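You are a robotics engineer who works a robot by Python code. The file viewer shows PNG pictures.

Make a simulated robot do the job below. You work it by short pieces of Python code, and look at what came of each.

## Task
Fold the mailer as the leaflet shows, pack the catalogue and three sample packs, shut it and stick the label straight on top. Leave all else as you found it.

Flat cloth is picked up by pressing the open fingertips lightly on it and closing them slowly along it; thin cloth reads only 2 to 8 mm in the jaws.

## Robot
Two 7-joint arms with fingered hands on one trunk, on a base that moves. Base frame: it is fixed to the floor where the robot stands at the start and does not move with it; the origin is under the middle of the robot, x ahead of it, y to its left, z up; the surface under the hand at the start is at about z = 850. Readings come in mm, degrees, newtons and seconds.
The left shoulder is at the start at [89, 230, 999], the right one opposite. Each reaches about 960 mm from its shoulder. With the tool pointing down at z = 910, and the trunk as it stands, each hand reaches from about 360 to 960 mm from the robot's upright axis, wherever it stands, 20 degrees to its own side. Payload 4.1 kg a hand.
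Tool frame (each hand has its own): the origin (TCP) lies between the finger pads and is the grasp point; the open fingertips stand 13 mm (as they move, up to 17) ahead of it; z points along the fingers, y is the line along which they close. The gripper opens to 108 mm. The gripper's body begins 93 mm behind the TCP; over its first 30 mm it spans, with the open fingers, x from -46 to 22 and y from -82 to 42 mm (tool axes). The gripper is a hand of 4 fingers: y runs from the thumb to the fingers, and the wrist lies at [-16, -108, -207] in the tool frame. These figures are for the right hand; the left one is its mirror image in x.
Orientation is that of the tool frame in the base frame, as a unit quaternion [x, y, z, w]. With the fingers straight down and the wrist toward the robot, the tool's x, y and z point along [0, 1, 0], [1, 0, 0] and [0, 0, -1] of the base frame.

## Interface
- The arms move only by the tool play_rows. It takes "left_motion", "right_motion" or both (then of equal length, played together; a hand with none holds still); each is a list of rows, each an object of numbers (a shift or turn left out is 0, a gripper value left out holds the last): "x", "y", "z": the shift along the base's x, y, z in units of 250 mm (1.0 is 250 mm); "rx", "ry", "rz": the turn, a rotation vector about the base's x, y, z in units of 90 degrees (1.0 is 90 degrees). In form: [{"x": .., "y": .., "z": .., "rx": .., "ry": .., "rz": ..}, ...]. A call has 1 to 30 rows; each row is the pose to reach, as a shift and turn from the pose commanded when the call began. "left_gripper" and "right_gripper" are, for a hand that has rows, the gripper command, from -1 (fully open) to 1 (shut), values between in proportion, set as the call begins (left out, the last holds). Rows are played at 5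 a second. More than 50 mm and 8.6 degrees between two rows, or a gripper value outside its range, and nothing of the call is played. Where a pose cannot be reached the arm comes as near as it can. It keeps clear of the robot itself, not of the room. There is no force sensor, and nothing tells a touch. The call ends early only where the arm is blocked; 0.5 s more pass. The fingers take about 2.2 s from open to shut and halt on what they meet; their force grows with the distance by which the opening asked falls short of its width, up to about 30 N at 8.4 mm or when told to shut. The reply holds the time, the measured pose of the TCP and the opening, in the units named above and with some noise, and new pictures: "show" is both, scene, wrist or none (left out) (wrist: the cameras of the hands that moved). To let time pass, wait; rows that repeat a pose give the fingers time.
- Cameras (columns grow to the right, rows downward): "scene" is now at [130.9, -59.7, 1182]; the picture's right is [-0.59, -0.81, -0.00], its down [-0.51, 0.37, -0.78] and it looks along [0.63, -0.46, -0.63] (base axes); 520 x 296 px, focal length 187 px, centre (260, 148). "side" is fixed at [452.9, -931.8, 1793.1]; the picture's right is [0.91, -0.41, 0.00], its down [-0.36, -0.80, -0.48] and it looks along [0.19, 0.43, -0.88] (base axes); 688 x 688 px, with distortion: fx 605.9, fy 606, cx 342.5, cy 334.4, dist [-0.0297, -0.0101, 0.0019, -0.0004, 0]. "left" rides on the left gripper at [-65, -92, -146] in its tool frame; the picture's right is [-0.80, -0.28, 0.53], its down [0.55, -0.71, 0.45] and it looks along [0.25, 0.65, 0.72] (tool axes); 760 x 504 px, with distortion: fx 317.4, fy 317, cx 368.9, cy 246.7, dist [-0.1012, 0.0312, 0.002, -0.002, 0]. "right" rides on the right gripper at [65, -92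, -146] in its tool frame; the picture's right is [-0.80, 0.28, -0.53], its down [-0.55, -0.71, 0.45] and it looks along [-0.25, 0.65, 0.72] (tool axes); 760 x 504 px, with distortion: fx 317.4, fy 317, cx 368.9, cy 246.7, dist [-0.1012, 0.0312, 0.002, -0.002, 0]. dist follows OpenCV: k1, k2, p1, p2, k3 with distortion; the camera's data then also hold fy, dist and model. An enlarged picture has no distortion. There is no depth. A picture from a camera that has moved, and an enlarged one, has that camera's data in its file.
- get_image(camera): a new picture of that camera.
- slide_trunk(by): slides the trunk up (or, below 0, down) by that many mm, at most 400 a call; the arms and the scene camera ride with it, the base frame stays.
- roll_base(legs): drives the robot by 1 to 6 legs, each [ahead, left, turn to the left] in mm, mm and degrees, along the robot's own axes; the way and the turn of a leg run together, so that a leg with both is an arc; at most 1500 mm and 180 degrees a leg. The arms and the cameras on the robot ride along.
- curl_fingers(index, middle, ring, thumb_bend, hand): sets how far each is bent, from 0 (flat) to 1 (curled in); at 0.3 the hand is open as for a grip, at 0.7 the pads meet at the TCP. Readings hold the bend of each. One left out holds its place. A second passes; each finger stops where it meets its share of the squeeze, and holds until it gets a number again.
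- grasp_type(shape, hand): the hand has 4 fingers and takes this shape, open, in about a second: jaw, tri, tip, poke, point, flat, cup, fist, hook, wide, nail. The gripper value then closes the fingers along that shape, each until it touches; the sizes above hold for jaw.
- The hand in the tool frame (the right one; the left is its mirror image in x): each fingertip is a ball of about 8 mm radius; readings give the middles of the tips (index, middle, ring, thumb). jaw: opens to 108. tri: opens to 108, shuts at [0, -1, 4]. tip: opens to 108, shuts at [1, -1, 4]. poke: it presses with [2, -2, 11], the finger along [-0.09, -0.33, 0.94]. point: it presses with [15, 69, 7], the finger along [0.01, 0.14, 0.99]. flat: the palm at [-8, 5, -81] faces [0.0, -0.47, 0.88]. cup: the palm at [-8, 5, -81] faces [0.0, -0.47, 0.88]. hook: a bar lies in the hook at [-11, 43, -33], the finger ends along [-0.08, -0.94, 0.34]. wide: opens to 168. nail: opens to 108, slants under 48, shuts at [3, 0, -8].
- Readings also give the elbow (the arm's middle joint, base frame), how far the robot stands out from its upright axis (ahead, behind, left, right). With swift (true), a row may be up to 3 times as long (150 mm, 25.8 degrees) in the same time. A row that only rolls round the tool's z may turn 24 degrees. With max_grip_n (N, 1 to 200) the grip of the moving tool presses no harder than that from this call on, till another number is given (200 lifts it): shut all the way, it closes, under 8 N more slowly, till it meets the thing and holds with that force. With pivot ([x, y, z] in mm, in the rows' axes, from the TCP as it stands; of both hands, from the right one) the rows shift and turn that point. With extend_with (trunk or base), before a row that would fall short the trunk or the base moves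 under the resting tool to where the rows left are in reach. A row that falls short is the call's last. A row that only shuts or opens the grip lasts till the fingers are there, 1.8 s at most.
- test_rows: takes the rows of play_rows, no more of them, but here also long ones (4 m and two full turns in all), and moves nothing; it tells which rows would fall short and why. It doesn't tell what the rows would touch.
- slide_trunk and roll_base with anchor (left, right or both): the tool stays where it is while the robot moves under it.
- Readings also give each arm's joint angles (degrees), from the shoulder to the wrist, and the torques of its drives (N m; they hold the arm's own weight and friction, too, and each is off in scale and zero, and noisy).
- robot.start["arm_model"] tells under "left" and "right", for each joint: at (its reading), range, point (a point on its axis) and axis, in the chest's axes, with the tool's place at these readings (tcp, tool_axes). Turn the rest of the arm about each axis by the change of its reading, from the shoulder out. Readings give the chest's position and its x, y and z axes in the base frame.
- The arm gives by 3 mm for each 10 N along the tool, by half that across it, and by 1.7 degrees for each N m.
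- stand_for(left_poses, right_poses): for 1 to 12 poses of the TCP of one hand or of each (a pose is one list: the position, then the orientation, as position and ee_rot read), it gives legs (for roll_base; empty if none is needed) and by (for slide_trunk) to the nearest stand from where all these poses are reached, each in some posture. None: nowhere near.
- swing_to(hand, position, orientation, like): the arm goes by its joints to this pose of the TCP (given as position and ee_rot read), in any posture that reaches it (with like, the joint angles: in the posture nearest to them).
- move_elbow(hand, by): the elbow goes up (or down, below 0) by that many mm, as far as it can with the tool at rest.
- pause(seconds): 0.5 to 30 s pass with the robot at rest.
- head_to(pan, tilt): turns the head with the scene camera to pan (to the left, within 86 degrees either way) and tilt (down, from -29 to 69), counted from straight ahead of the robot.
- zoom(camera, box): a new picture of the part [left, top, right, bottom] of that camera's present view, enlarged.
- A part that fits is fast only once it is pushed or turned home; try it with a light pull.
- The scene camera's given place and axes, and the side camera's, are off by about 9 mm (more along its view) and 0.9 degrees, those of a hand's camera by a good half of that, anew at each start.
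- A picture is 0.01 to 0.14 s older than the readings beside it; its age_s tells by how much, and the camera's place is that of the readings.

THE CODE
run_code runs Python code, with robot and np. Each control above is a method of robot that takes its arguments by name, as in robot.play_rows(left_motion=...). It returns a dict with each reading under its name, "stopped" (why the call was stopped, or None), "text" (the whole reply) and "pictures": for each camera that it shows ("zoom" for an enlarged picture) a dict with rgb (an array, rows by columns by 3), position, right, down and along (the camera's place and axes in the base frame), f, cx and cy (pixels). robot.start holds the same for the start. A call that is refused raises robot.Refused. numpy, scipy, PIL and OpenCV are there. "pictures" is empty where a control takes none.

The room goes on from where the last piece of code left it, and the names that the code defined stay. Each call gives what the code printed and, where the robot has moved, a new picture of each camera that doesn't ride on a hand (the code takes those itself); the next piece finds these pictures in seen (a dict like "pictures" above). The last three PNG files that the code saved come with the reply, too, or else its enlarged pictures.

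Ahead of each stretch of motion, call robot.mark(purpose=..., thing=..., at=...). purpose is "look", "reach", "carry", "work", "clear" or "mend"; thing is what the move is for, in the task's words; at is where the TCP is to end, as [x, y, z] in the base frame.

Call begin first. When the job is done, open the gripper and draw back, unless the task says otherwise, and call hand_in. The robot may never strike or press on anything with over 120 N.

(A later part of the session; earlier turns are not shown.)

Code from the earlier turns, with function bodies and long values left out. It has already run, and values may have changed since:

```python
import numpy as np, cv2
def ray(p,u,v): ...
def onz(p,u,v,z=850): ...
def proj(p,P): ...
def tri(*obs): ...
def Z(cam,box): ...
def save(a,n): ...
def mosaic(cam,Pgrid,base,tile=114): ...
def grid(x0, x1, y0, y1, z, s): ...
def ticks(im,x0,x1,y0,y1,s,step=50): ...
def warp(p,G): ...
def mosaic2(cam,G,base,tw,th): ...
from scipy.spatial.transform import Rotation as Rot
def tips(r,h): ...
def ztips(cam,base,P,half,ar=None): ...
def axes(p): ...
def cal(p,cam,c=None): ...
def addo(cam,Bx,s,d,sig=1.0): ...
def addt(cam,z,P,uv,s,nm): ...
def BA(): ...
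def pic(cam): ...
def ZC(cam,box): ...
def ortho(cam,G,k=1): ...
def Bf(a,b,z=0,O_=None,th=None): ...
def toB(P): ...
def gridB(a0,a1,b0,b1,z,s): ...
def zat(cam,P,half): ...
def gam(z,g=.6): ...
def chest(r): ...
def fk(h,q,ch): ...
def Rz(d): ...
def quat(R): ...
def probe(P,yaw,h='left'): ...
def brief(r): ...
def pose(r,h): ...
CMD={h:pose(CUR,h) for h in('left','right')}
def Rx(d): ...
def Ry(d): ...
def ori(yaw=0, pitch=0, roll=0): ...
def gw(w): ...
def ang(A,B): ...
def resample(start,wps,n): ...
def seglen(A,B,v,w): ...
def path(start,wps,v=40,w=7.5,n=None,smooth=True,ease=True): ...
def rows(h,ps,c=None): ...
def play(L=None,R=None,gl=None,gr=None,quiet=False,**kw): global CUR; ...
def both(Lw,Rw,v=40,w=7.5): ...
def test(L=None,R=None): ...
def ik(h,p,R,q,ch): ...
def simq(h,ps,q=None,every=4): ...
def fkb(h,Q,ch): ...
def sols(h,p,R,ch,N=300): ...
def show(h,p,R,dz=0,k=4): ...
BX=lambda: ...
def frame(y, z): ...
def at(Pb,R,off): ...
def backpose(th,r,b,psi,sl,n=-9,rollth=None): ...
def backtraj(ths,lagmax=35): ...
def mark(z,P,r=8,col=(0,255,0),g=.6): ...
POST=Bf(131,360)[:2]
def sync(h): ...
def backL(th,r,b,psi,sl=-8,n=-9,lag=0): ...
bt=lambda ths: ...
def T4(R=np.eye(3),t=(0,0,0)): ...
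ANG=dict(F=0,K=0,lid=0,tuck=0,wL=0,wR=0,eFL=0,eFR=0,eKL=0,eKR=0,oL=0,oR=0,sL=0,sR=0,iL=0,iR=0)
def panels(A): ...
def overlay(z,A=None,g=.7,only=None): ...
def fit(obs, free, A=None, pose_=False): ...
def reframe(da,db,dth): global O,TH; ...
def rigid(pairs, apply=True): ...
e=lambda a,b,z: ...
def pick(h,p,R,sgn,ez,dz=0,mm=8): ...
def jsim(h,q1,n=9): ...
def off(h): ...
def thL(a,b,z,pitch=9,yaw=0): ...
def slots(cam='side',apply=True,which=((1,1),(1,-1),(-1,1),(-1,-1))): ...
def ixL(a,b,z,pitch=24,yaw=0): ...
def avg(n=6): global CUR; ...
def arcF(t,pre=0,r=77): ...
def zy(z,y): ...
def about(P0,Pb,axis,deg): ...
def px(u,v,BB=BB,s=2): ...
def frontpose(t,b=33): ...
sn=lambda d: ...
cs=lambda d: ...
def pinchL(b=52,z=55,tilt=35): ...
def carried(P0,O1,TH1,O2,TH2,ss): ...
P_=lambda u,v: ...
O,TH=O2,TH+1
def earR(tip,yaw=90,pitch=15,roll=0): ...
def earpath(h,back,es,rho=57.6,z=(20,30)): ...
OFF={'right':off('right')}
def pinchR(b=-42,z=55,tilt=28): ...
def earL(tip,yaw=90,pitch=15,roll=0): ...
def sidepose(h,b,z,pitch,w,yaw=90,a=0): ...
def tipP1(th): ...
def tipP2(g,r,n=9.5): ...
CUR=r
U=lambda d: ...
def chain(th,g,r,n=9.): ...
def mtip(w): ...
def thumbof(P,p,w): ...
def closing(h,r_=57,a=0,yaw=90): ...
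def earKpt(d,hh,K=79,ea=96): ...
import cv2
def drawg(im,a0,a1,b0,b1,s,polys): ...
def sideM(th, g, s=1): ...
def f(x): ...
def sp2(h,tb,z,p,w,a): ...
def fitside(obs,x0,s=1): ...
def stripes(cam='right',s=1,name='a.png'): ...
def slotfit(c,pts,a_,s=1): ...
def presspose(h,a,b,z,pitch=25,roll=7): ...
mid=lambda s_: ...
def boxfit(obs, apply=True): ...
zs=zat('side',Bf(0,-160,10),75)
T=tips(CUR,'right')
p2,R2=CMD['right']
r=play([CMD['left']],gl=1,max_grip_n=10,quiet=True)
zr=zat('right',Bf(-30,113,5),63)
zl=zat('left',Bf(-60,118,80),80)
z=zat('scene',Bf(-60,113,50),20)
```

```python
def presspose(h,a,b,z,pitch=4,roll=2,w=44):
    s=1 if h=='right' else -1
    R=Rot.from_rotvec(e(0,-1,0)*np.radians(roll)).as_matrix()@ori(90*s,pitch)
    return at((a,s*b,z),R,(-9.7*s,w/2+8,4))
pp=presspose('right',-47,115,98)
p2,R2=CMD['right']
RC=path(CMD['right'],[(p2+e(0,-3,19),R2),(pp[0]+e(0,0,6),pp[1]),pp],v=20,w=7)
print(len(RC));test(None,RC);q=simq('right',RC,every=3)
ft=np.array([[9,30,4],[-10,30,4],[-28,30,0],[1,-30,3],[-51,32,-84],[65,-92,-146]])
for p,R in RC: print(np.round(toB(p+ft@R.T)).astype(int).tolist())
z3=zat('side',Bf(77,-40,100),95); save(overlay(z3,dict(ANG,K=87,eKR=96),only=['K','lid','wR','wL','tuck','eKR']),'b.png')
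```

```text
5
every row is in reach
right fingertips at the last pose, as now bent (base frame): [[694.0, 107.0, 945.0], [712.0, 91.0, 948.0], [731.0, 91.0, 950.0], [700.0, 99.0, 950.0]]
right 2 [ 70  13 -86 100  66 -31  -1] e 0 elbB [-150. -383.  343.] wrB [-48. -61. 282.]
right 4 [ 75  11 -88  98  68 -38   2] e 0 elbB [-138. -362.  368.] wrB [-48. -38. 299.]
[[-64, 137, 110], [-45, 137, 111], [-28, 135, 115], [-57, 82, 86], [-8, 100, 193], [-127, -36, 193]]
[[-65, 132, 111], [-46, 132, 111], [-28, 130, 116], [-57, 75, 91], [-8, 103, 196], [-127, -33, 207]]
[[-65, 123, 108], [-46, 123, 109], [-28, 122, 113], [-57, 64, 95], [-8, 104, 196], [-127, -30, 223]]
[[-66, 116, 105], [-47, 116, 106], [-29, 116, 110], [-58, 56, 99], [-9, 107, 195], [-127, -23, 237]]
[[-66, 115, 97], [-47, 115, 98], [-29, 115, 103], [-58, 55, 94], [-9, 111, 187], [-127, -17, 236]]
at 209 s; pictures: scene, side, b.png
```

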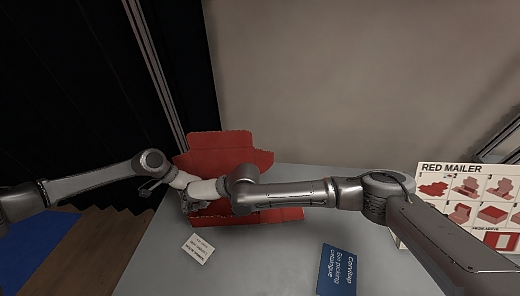

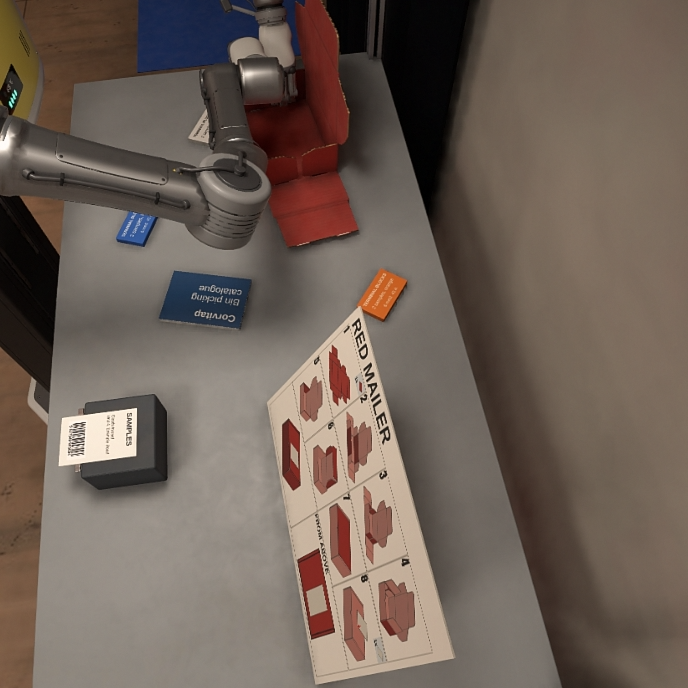

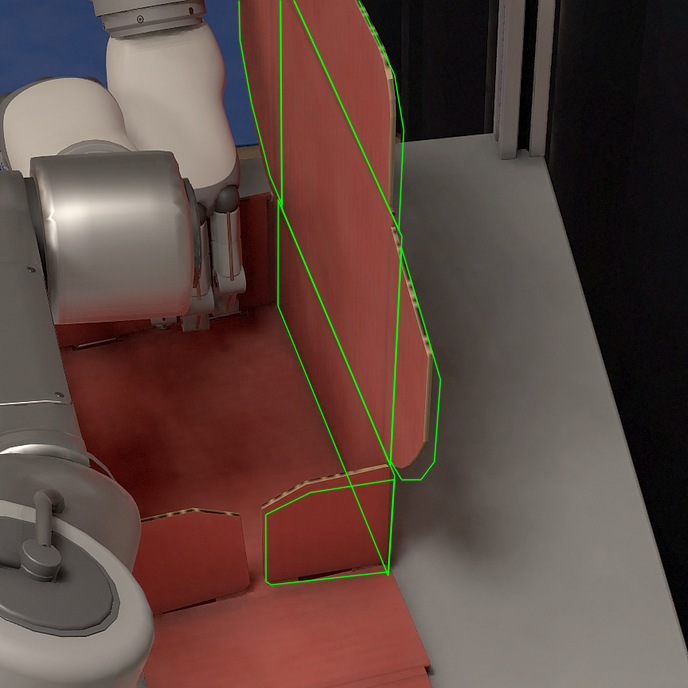

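```python
robot.mark(purpose='work',thing='mailer left wall fold',at=[float(x) for x in pp[0]])
r=play(None,RC,gr=gw(44),max_grip_n=30)
T=tips(r,'right');print(toB(T),r['right_joint torques'],r['right_fingertips'])
z=zat('scene',Bf(-60,113,80),20);save(mark(z,T,7.5),'a.png')
zl=zat('left',Bf(-55,118,85),90);save(mark(zl,T,7.5),'b.png')
zr=zat('right',Bf(-55,113,70),100);save(mark(zr,T,7.5),'c.png')
```

```text
t 211.6 stopped None
left [774.7, 122.6, 872.0] B [ 10.95 121.59  22.  ] w 14.1 jaw q [24.4, 67.7, -48.1, 91.4, -75.0, 51.4, 108.5] elb [596.4, 462.2, 1181.2]
right [702.3, 95.7, 948.6] B [-57.87  86.53  98.6 ] w 43.4 jaw q [74.2, 10.6, -87.5, 99.2, 66.0, -38.7, 3.7] elb [569.3, -343.2, 1211.0]
right joints allow a turn about the tool's z of: [100.0, -100.0]
right err [-1.11  1.74 -0.96] 0.5
[[-66.89 115.96  95.81]
 [-47.62 116.2   97.02]
 [-29.47 116.79 101.63]
 [-54.85  56.96  92.94]] [21.62, 3.12, 6.85, 3.36, -1.17, 0.77, 0.56] [[9.3, 29.1, 4.7], [-10.0, 29.5, 4.2], [-28.3, 30.5, 0.3], [-3.0, -29.9, 3.5]]
at 212 s; pictures: scene, side, a.png, b.png, c.png
```

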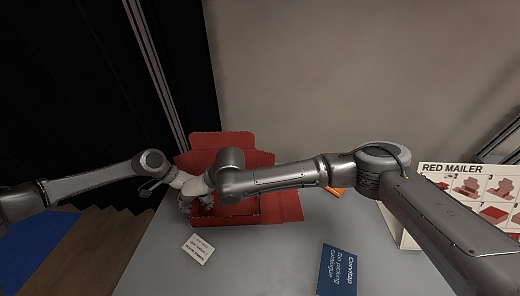

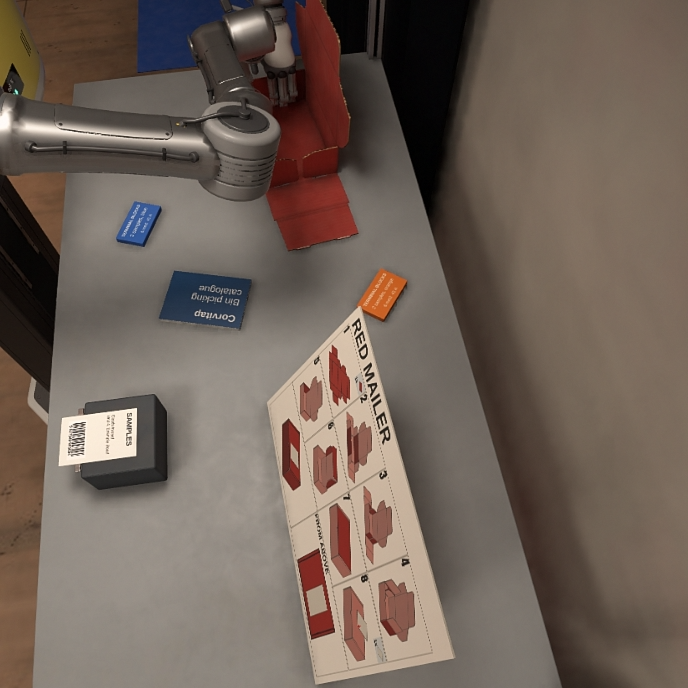

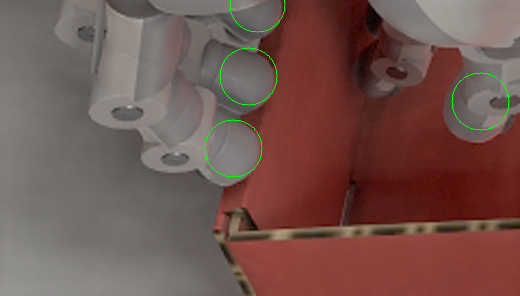

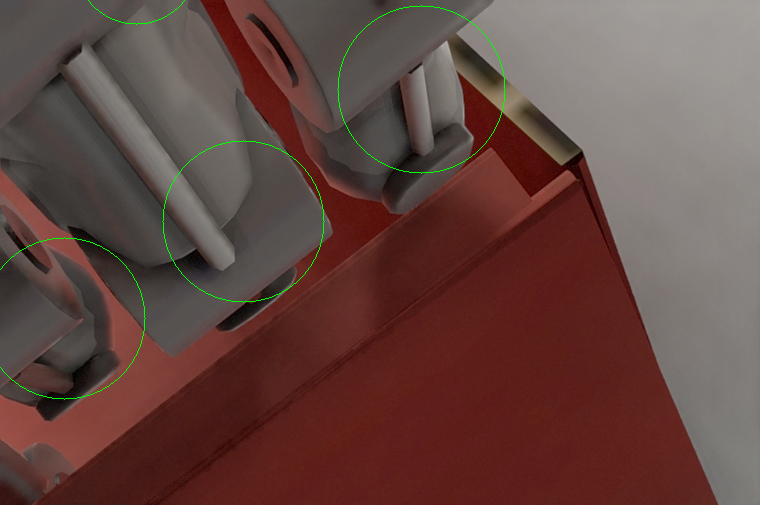

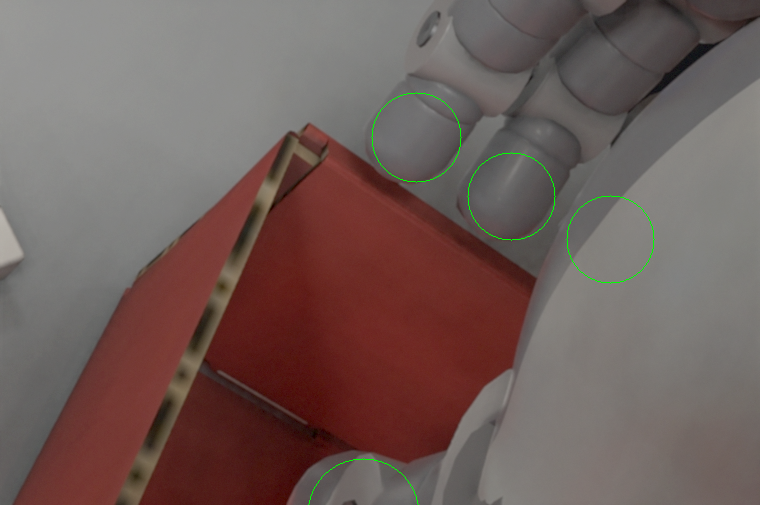

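```python
X=tri((zr,328,146),(z,246,207));print(X)
X=X[0] if isinstance(X,tuple) else X
rb=toB(X);print('ridge',rb)
X2=tri((zr,328,146),(zl,492+30,149-35));print(toB(X2[0] if isinstance(X2,tuple) else X2))
```

```text
(array([686.79, 124.62, 934.52]), [0.0, 0.0])
ridge [-76.61 113.48  84.52]
[-75.44 113.62  84.06]
at 212 s; pictures: none, as the robot has not moved
```

```python
p2,R2=CMD['right']
robot.mark(purpose='work',thing='mailer left wall fold',at=[float(x) for x in p2+e(0,-2,-16)])
r=play(None,[(p2+e(0.5,-1.7,-d),R2) for d in(2,7,12,16)],quiet=True)
print(toB(tips(r,'right')),r['right_joint torques'],r['left_gripper_width'],off('left'))
zr=zat('right',Bf(-50,113,45),110);save(gam(zr,.55),'a.png')
zl=zat('left',Bf(-60,118,80),80);save(gam(zl,.55),'b.png')
z=zat('scene',Bf(-60,113,50),20);save(gam(z,.55),'c.png')
```

```text
right err [-1.79  4.12  4.54] 1.3
[[-65.66 117.9   86.55]
 [-48.32 114.63  87.96]
 [-29.72 117.49  91.59]
 [-54.96  57.75  81.97]] [16.84, 3.45, -0.31, 1.45, -0.17, -1.86, 0.29] 11.9 [-0.84 -2.36  1.46]
at 214 s; pictures: scene, side, a.png, b.png, c.png
```

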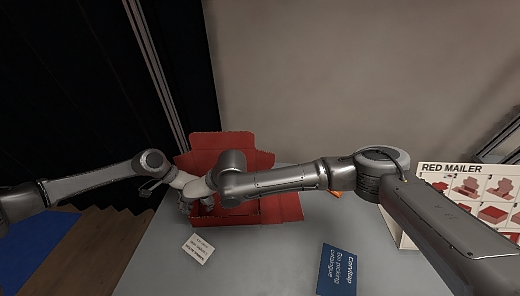

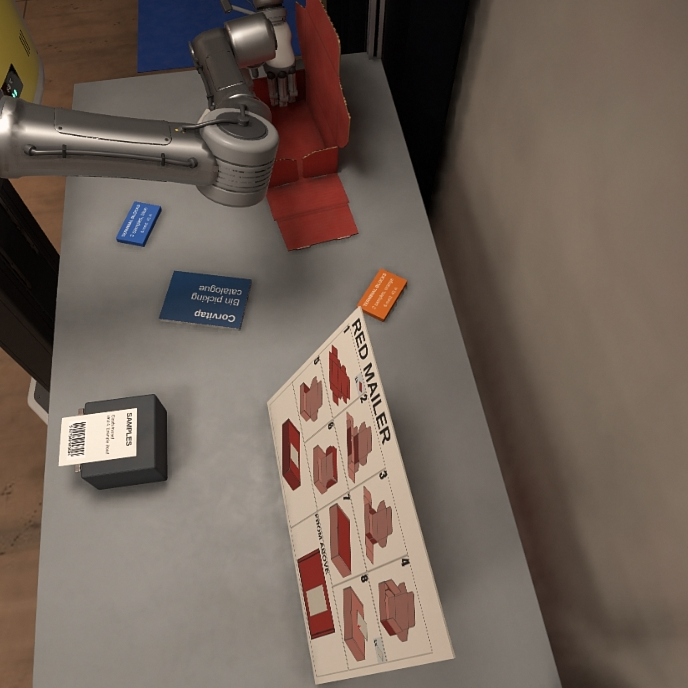

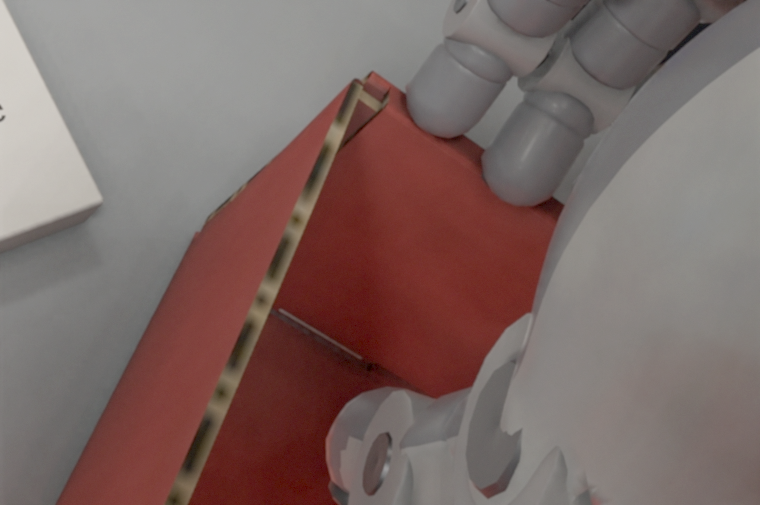

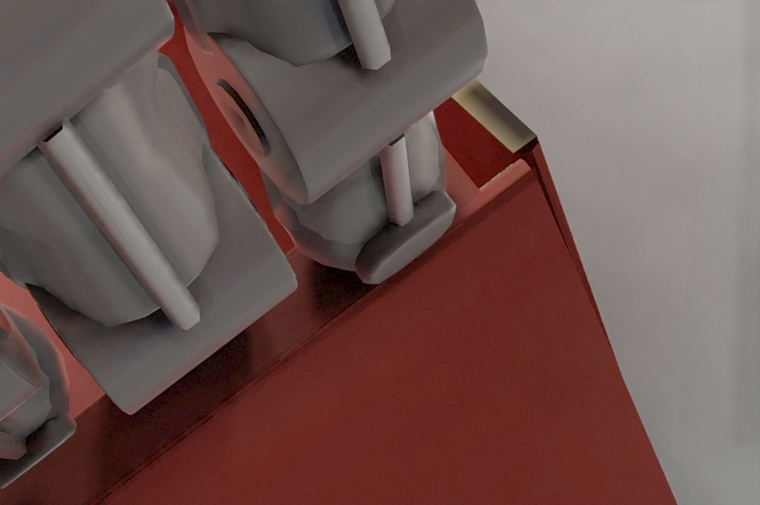

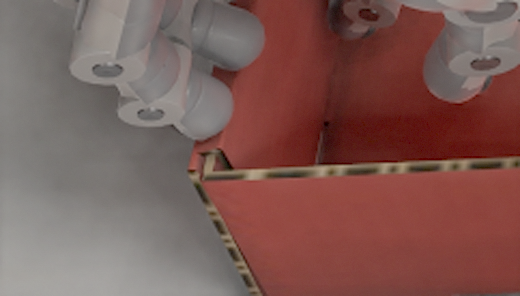

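```python
zr=zat('right',Bf(-40,113,5),32);save(gam(zr,.5),'a.png')
zr2=zat('right',Bf(-74,116,78),32);save(gam(zr2,.55),'b.png')
zs=zat('side',Bf(0,113,5),40);save(gam(zs,.5),'c.png')
```

```text
at 214 s; pictures: a.png, b.png, c.png
```

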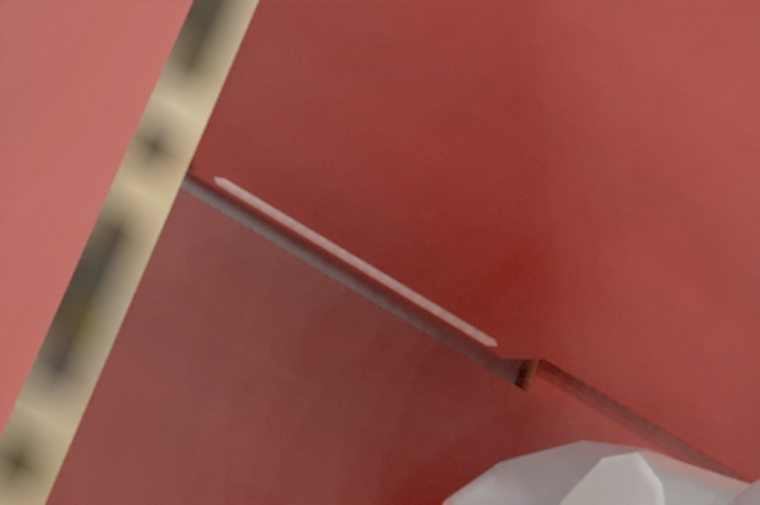

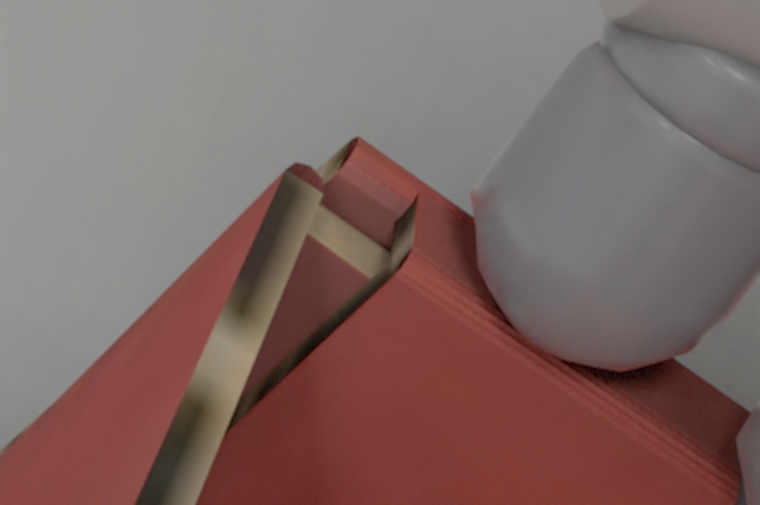

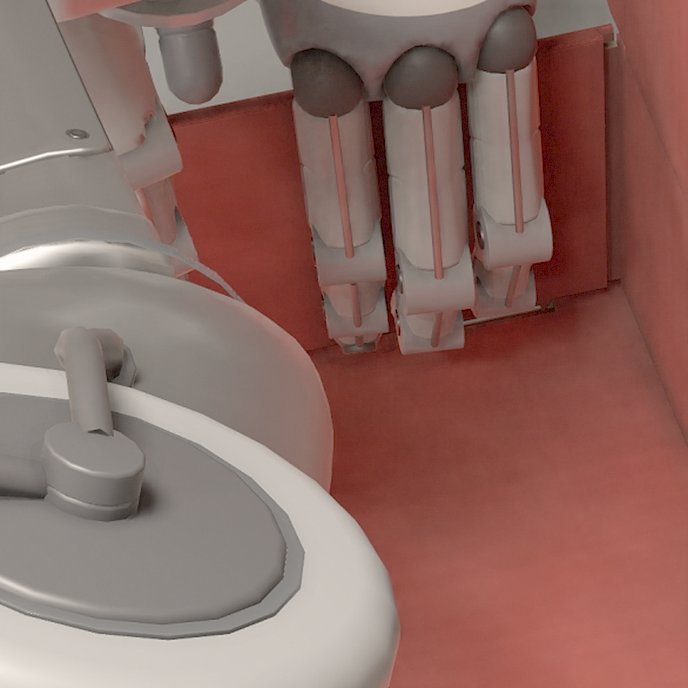

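```python
def rd(c,u,v):
    d=c['along']+c['right']*(u-c['cx'])/c['f']+c['down']*(v-c['cy'])/c['f'];return BX().T@d
def onA(c,u,v,a_):
    o=toB(c['position']);d=rd(c,u,v);return o+d*(a_-o[0])/d[0]
print(toB(zr2['position']))
for a_ in(-76,):
    pts=[onA(zr2,u,v,a_) for u,v in[(416,197),(411,255),(400,270),(228,432)]];print(np.round(pts,1))
    print([np.round(onA(zr2,u,v,a_-2.5),1) for u,v in[(322,195),(170,505)]])
```

```text
[-123.5   -12.76  220.16]
[[-76.  115.3  83.7]
 [-76.  109.4  86.3]
 [-76.  108.8  85.6]
 [-76.  106.7  69.8]]
[array([-78.5, 118.2,  76.6]), array([-78.5,  97.8,  73.6])]
at 214 s; pictures: none, as the robot has not moved
```

```python
p3,R3=CMD['right']
r=play(None,[(p3+e(0,-1.5,-3),R3),(p3+e(0,-2.5,-6),R3)],quiet=True)
print(toB(tips(r,'right')),r['right_joint torques'],r['left_gripper_width'],off('left'))
zr=zat('right',Bf(-40,113,5),32);save(gam(zr,.5),'a.png')
zr2=zat('right',Bf(-74,116,78),32);save(gam(zr2,.55),'b.png')
zs=zat('side',Bf(50,113,40),30);save(gam(zs,.5),'c.png')
```

```text
right err [-2.14  4.46 11.34] 2.0
[[-67.57 117.43  88.23]
 [-47.76 113.6   87.75]
 [-30.02 115.24  92.79]
 [-55.36  55.67  82.41]] [12.23, 4.54, -4.76, 0.33, 0.28, -3.36, 0.16] 11.8 [-1.34 -2.06  1.56]
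at 215 s; pictures: scene, side, a.png, b.png, c.png
```

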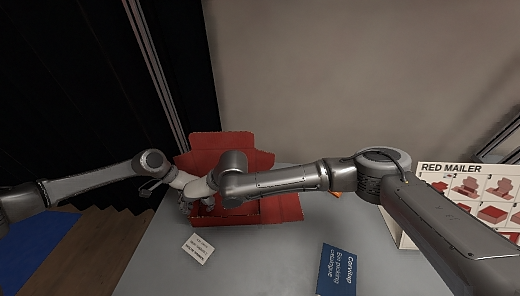

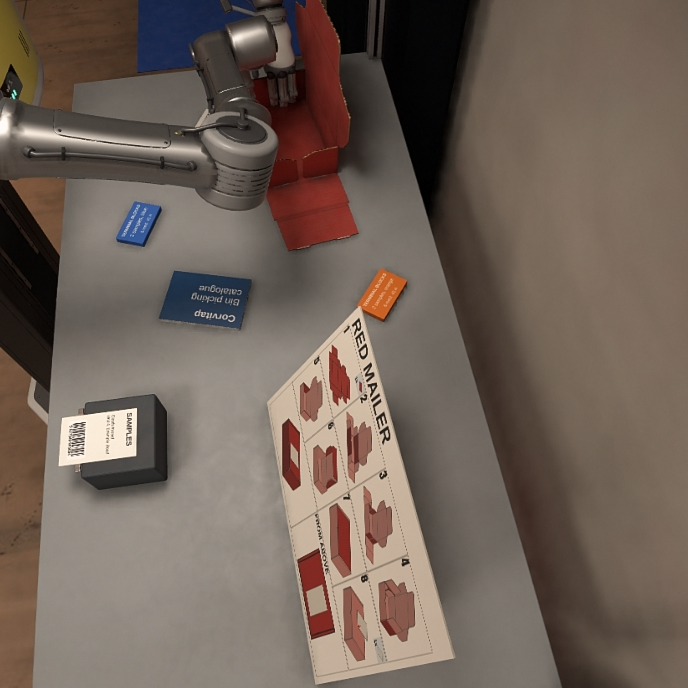

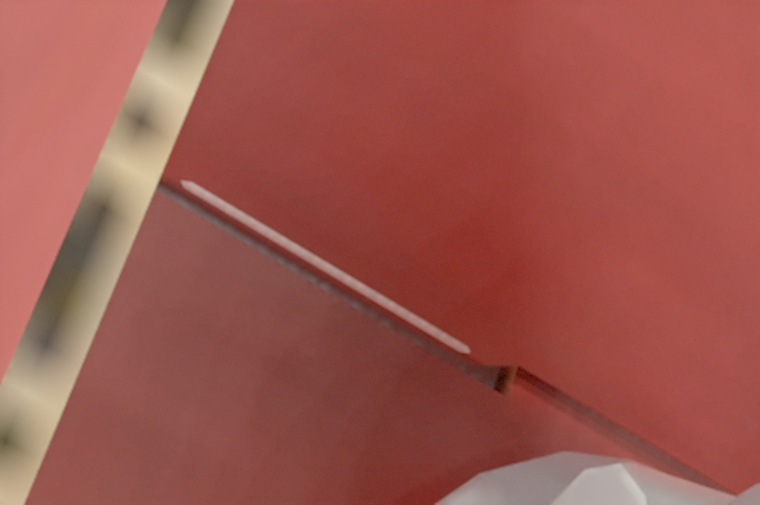

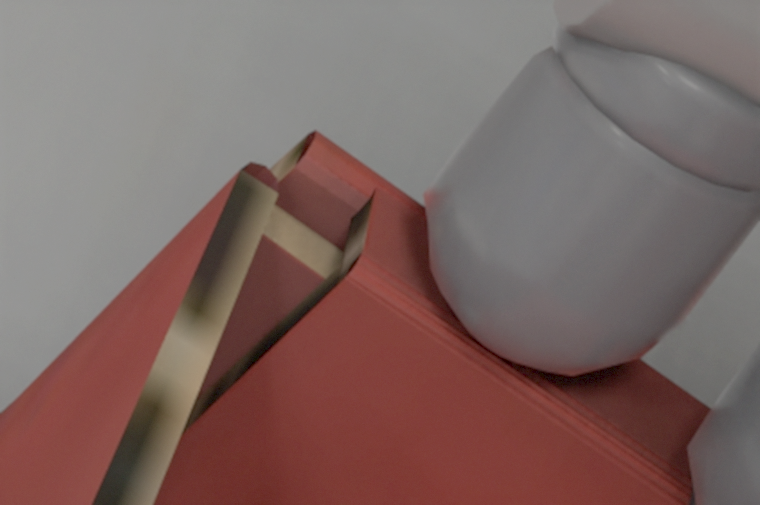

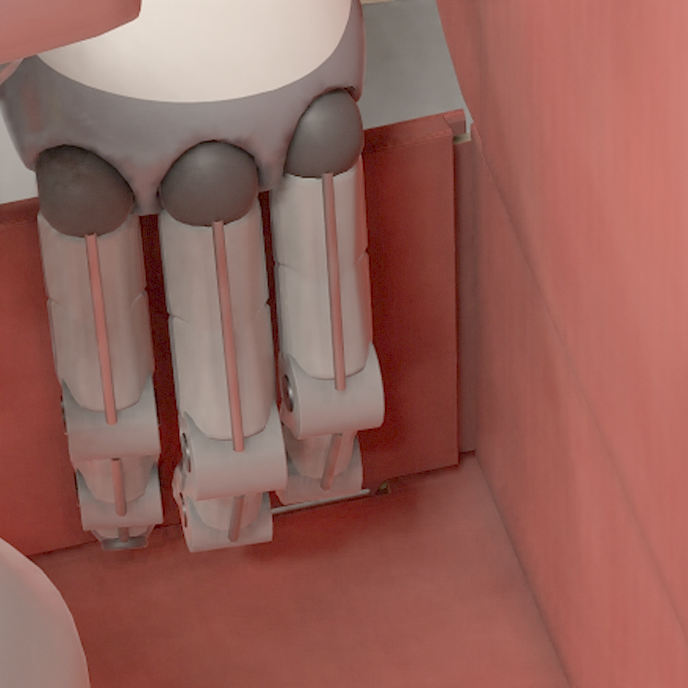

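```python
robot.mark(purpose='clear',thing='mailer left wall',at=[float(x) for x in p2+e(0,-12,14)])
r=play([CMD['left']]*2,gl=gw(34),max_grip_n=30,quiet=True)
r=play(None,[(p3+e(0,-2,3),R3),(p2+e(0,-3,2),R2),(p2+e(0,-12,14),R2)],quiet=True)
print(toB(tips(r,'left')),r['left_gripper_width'])
zr=zat('right',Bf(-40,113,5),32);save(gam(zr,.5),'a.png')
zr2=zat('right',Bf(-20,113,40),140);save(gam(zr2,.55),'b.png')
zs=zat('side',Bf(30,113,40),40);save(gam(zs,.5),'c.png')
```

```text
left err [ 0.01  0.44 -1.94] 0.4
right err [-2.04  0.94  0.44] 0.3
[[  1.92  99.37  14.24]
 [ 21.61  98.94  12.46]
 [ 37.23  98.76  18.3 ]
 [ 14.56 148.79  17.47]] 34.1
at 218 s; pictures: scene, side, a.png, b.png, c.png
```

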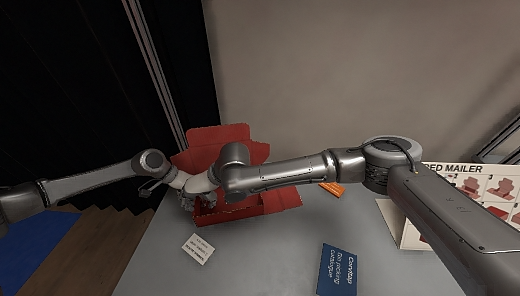

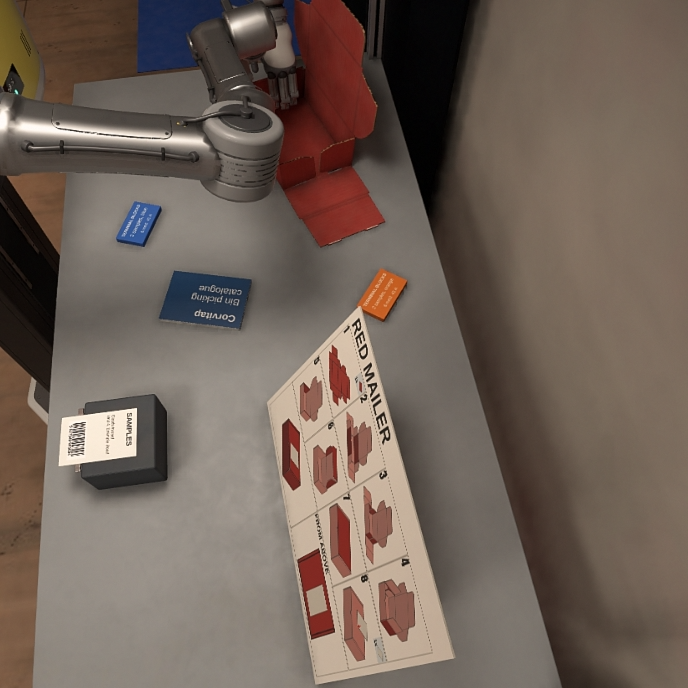

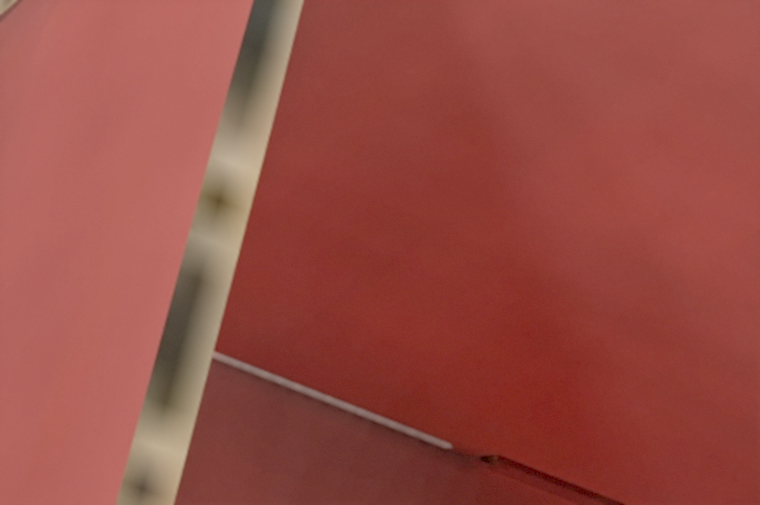

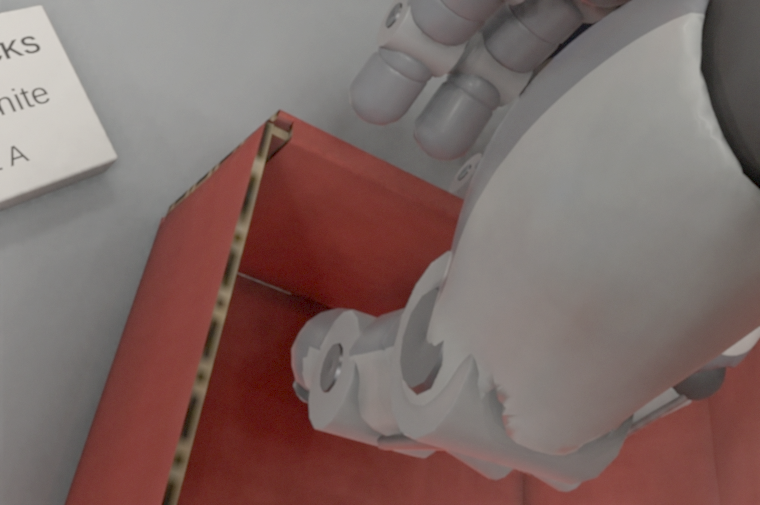

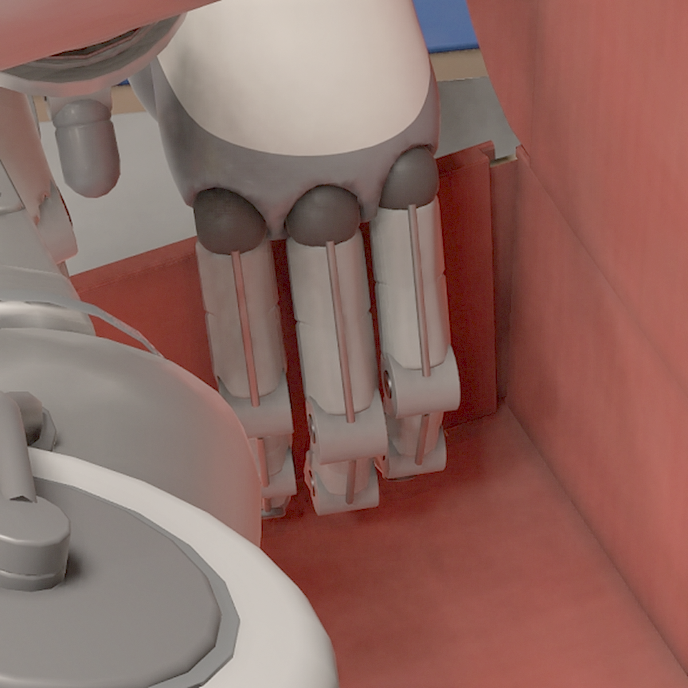

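```python
zs=zat('side',Bf(20,-130,40),100);save(gam(zs,.7),'a.png')
z=zat('scene',Bf(0,0,60),80);save(gam(z,.7),'b.png')
zl=pic('left');save(gam(zl,.6),'c.png')
```

```text
at 218 s; pictures: a.png, b.png, c.png
```

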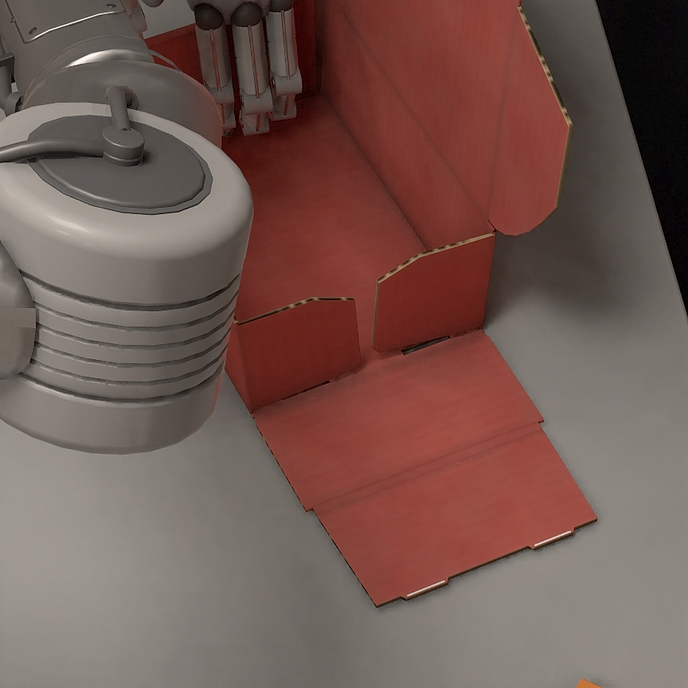

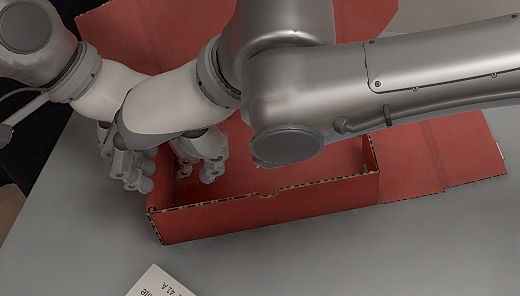

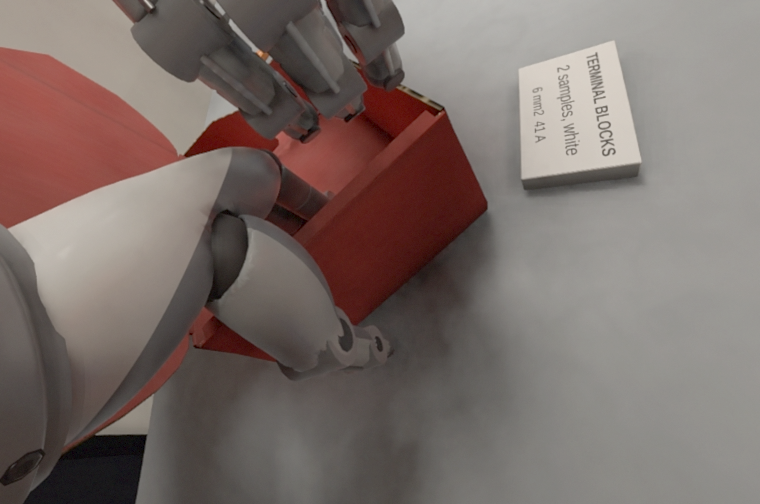

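```python
boxfit([(zs,(71,-280,3),597,518),(zs,(-71,-280,3),377,604),(zs,(78,-200.5,3),543,420),(zs,(-78,-200.5,3),305,510),(z,(-78,120,1),163,244),(zl,(-78,122,1),487,209)])
slots()
print(O,TH,toB(tips(CUR,'left')),toB(CUR['left_position']))
A,_=fit([(zs,'eKR',5,494,233),(zs,'eKR',4,419,256),(zs,'eKR',3,378,281),(zs,'eFR',4,315,299),(zs,'eFR',3,354,299),(zs,'eFR',5,237,321),(zs,'wR',4,571,123),(zs,'wR',3,556,206)],['K','F','eKR','eFR','lid'])
ANG.update(A);ANG.update(oL=90,sL=80,iL=100)
save(overlay(zs),'a.png');save(overlay(z),'b.png')
```

```text
fit [18.86  0.46  8.5 ] [ 0.3  0.9 -1.   1.   1.6  0.2  1.  -0.1  0.4 -1.7  4.2  0.6]
1 slots [[39.0, -115.7]]
[768.6    1.36   0.  ] 1.88566009305295 [[ -2.13 100.33  14.24]
 [ 17.28  96.99  12.46]
 [ 32.71  94.51  18.3 ]
 [ 17.68 147.34  17.47]] [ 11.17 123.44  19.2 ]
{'K': 85.0, 'F': 88.5, 'eKR': 94.5, 'eFR': 92.0, 'lid': -0.7} res mm [ 0.3  1.6  0.1 -0.2 -0.2  0.2 -0.6 -0.1  0.2  0.2  1.2  2.3  0.5  2.9  1.   2. ]
at 218 s; pictures: a.png, b.png
```

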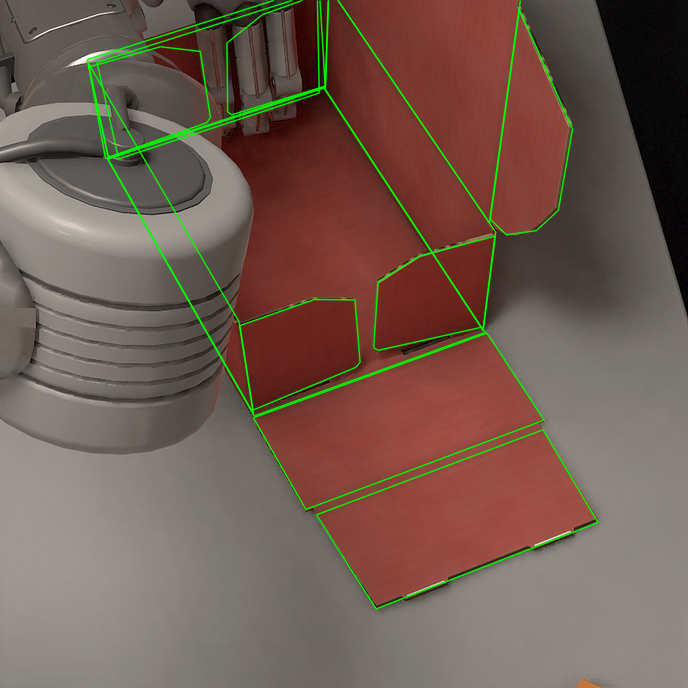

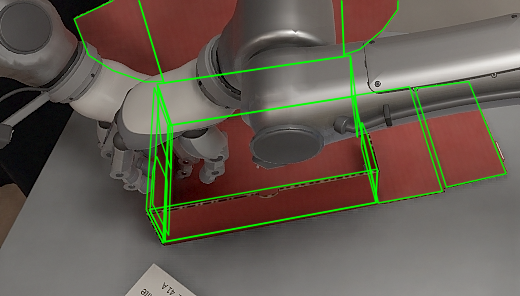

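```python
print(POST)
O1,TH1=O.copy(),TH
O2,TH2=np.array([763,72,0.]),-13.
hold=(Bf(8,117.7,72),ori(-90,0))
LH=path(CMD['left'],[(Bf(10,120,40),ori(-94,-1)),hold],v=16)
LC=carried(hold,O1,TH1,O2,TH2,[.06,.2,.4,.6,.8,.94,1])
O,TH=O2,TH2
hp=(LC[-1][0]+[0,0,-3],LC[-1][1])
LR=[hp]+[about(hp,(0,122.5,0),(1,0,0),-d) for d in(2,5.5,9,11)]
OFF['right']=np.array([-1,1,-0.5])
preR=sidepose('right',300,95,15,108,a=0)
lowR=sidepose('right',298,44,15,108,a=0)
RW=path(CMD['right'],[(Bf(-45,-120,128),ori(90,8)),(Bf(-20,-290,112),ori(90,13)),preR],v=36)
print(len(LH),len(LC),len(LR),len(RW))
test(LH+LC+LR,RW+[lowR])
q=simq('right',RW+[lowR],every=3);q=simq('left',LH+LC+LR,every=4)
for P in([497,-539,850],[641,-572,1131],[789.5,-378,861],[714,-434,861],[663,126,861],[559.5,-301.8,858]): print(toB(P))
print(toB(lowR[0]+lowR[1]@np.array([-7,-61,2])))
O,TH=O1,TH1
for p,R in RW[:6]: print(toB(p+R@np.array([-28,62,0])),toB(p+R@np.array([-7,-61,2])))
```

```text
[1040.19  186.47]
4 7 5 12
every row is in reach
left fingertips at the last pose, as now bent (base frame): [[786.0, 175.0, 919.0], [804.0, 171.0, 918.0], [821.0, 168.0, 923.0], [807.0, 221.0, 911.0]]
right fingertips at the last pose, as now bent (base frame): [[671.0, -245.0, 886.0], [690.0, -249.0, 886.0], [707.0, -254.0, 890.0], [670.0, -304.0, 871.0]]
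right 2 [ 72  26 -86 112  67 -36   4] e 0 elbB [-102. -547.  382.] wrB [ -32. -217.  319.]
right 5 [ 70  41 -87 117  77 -30  -8] e 0 elbB [-137. -638.  403.] wrB [ -19. -328.  311.]
right 8 [ 67  53 -84 116 102 -29 -38] e 0 elbB [-182. -702.  419.] wrB [  -5. -437.  290.]
right 11 [ 58  57 -75 108 118 -38 -60] e 0 elbB [-223. -734.  392.] wrB [   8. -520.  255.]
right 12 [ 54  53 -76 102 117 -37 -65] e 0 elbB [-222. -721.  359.] wrB [   8. -518.  204.]
left 3 [ 24  73 -46  99 -76  46 123] e 0 elbB [-260.  364.  361.] wrB [-13. 157. 279.]
left 7 [ 22  74 -43  93 -68  54 105] e 0 elbB [-266.  367.  362.] wrB [  9. 200. 279.]
left 11 [ 22  73 -43  88 -65  60  95] e 0 elbB [-265.  366.  360.] wrB [ 24. 226. 276.]
left 15 [ 16  71 -37  81 -53  65  82] e 0 elbB [-285.  366.  338.] wrB [ 24. 277. 251.]
[-121.74 -655.18    0.  ]
[  26.   -654.94  281.  ]
[ 127.05 -432.51   11.  ]
[  66.08 -504.05   11.  ]
[-109.58   30.12   11.  ]
[-114.2 -410.     8. ]
[  -1.3  -418.08   14.6 ]
[-28.93 114.59 124.45] [-70.19  -2.47 111.46]
[-30.63  86.24 129.78] [-74.96 -29.47 114.94]
[-32.52  55.02 134.12] [-80.19 -59.08 117.29]
[-34.58  21.41 136.54] [-85.79 -90.81 117.62]
[-38.41 -12.77 136.95] [ -89.85 -124.51  115.93]
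[-42.57 -47.94 135.92] [ -93.9  -159.3   112.76]
at 218 s; pictures: scene, side
```

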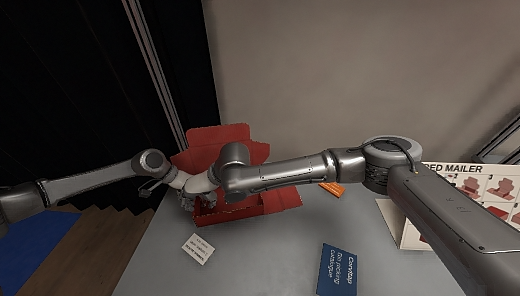

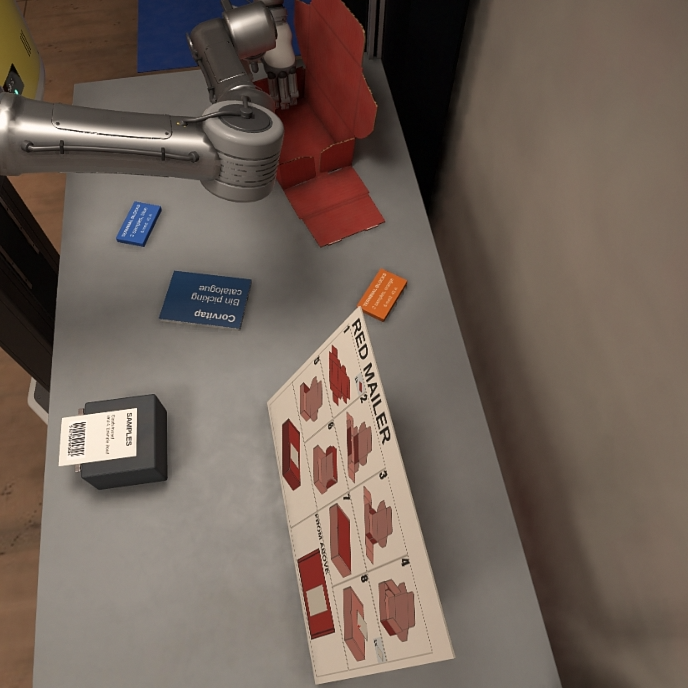

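```python
robot.mark(purpose='reach',thing='mailer right side wall',at=[float(x) for x in preR[0]])
r=play(LH,RW[:4],gr=-1,quiet=True)
r=play([hold]*3,RW[4:7],gl=1,max_grip_n=13,quiet=True);print(r['left_gripper_width'])
robot.mark(purpose='carry',thing='mailer',at=[float(x) for x in LR[-1][0]])
O,TH=O2,TH2
r=play(LC+LR,path(CMD['right'],[(Bf(-20,-300,112),ori(90,13)),preR],n=10))
print(toB(tips(r,'right')),r['left_gripper_width'])
def rolled(P,rho):
    P=np.array(P,float);c=np.array([0,122.5,0]);return (P-c)@Rx(-rho).T+c
def overlayR(z,rho,only=None,A=None):
    im=gam(z,.7).copy()
    for n,P in panels(A or ANG).items():
        if only and n not in only: continue
        P=rolled(P,rho);q=proj(z,Bf(P[:,0],P[:,1],P[:,2]));cv2.polylines(im,[np.round(q*8).astype(np.int32)],True,(0,255,0),1,cv2.LINE_AA,3)
    return im
z=zat('scene',Bf(0,-70,50),100);save(overlayR(z,11),'a.png')
zs=zat('side',Bf(0,-50,50),115);save(overlayR(zs,11),'b.png')
zr=pic('right');save(overlayR(zr,11,only=['oR','iR','F']),'c.png')
```

```text
left err [-0.13 -0.26  0.2 ] 0.3
right err [-1.57  0.67  0.11] 0.3
left err [-0.16 -1.16  0.  ] 0.3
right err [-1.32 -1.05 -1.87] 0.5
12.8
t 224.3 stopped None
left [800.1, 197.4, 920.8] B [  7.94 130.53  70.8 ] w 3.8 jaw q [16.1, 71.1, -37.2, 81.0, -52.5, 64.6, 81.1] elb [564.7, 492.2, 1193.8]
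right [673.1, -278.0, 933.8] B [  -8.86 -361.25   83.8 ] w 105.7 jaw q [57.1, 56.8, -74.0, 108.5, 115.9, -37.7, -58.7] elb [377.3, -597.6, 1238.6]
left joints allow a turn about the tool's z of: [290.0, -60.0]|right joints allow a turn about the tool's z of: [10.0, -160.0]
left err [-0.06 -0.42  2.15] 0.1
right err [-0.56  0.42  0.48] 0.3
[[ -18.26 -302.71   95.74]
 [   1.24 -300.31   96.67]
 [  19.45 -301.16  100.03]
 [  -1.18 -420.04   66.31]] 3.8
at 224 s; pictures: scene, side, a.png, b.png, c.png
```

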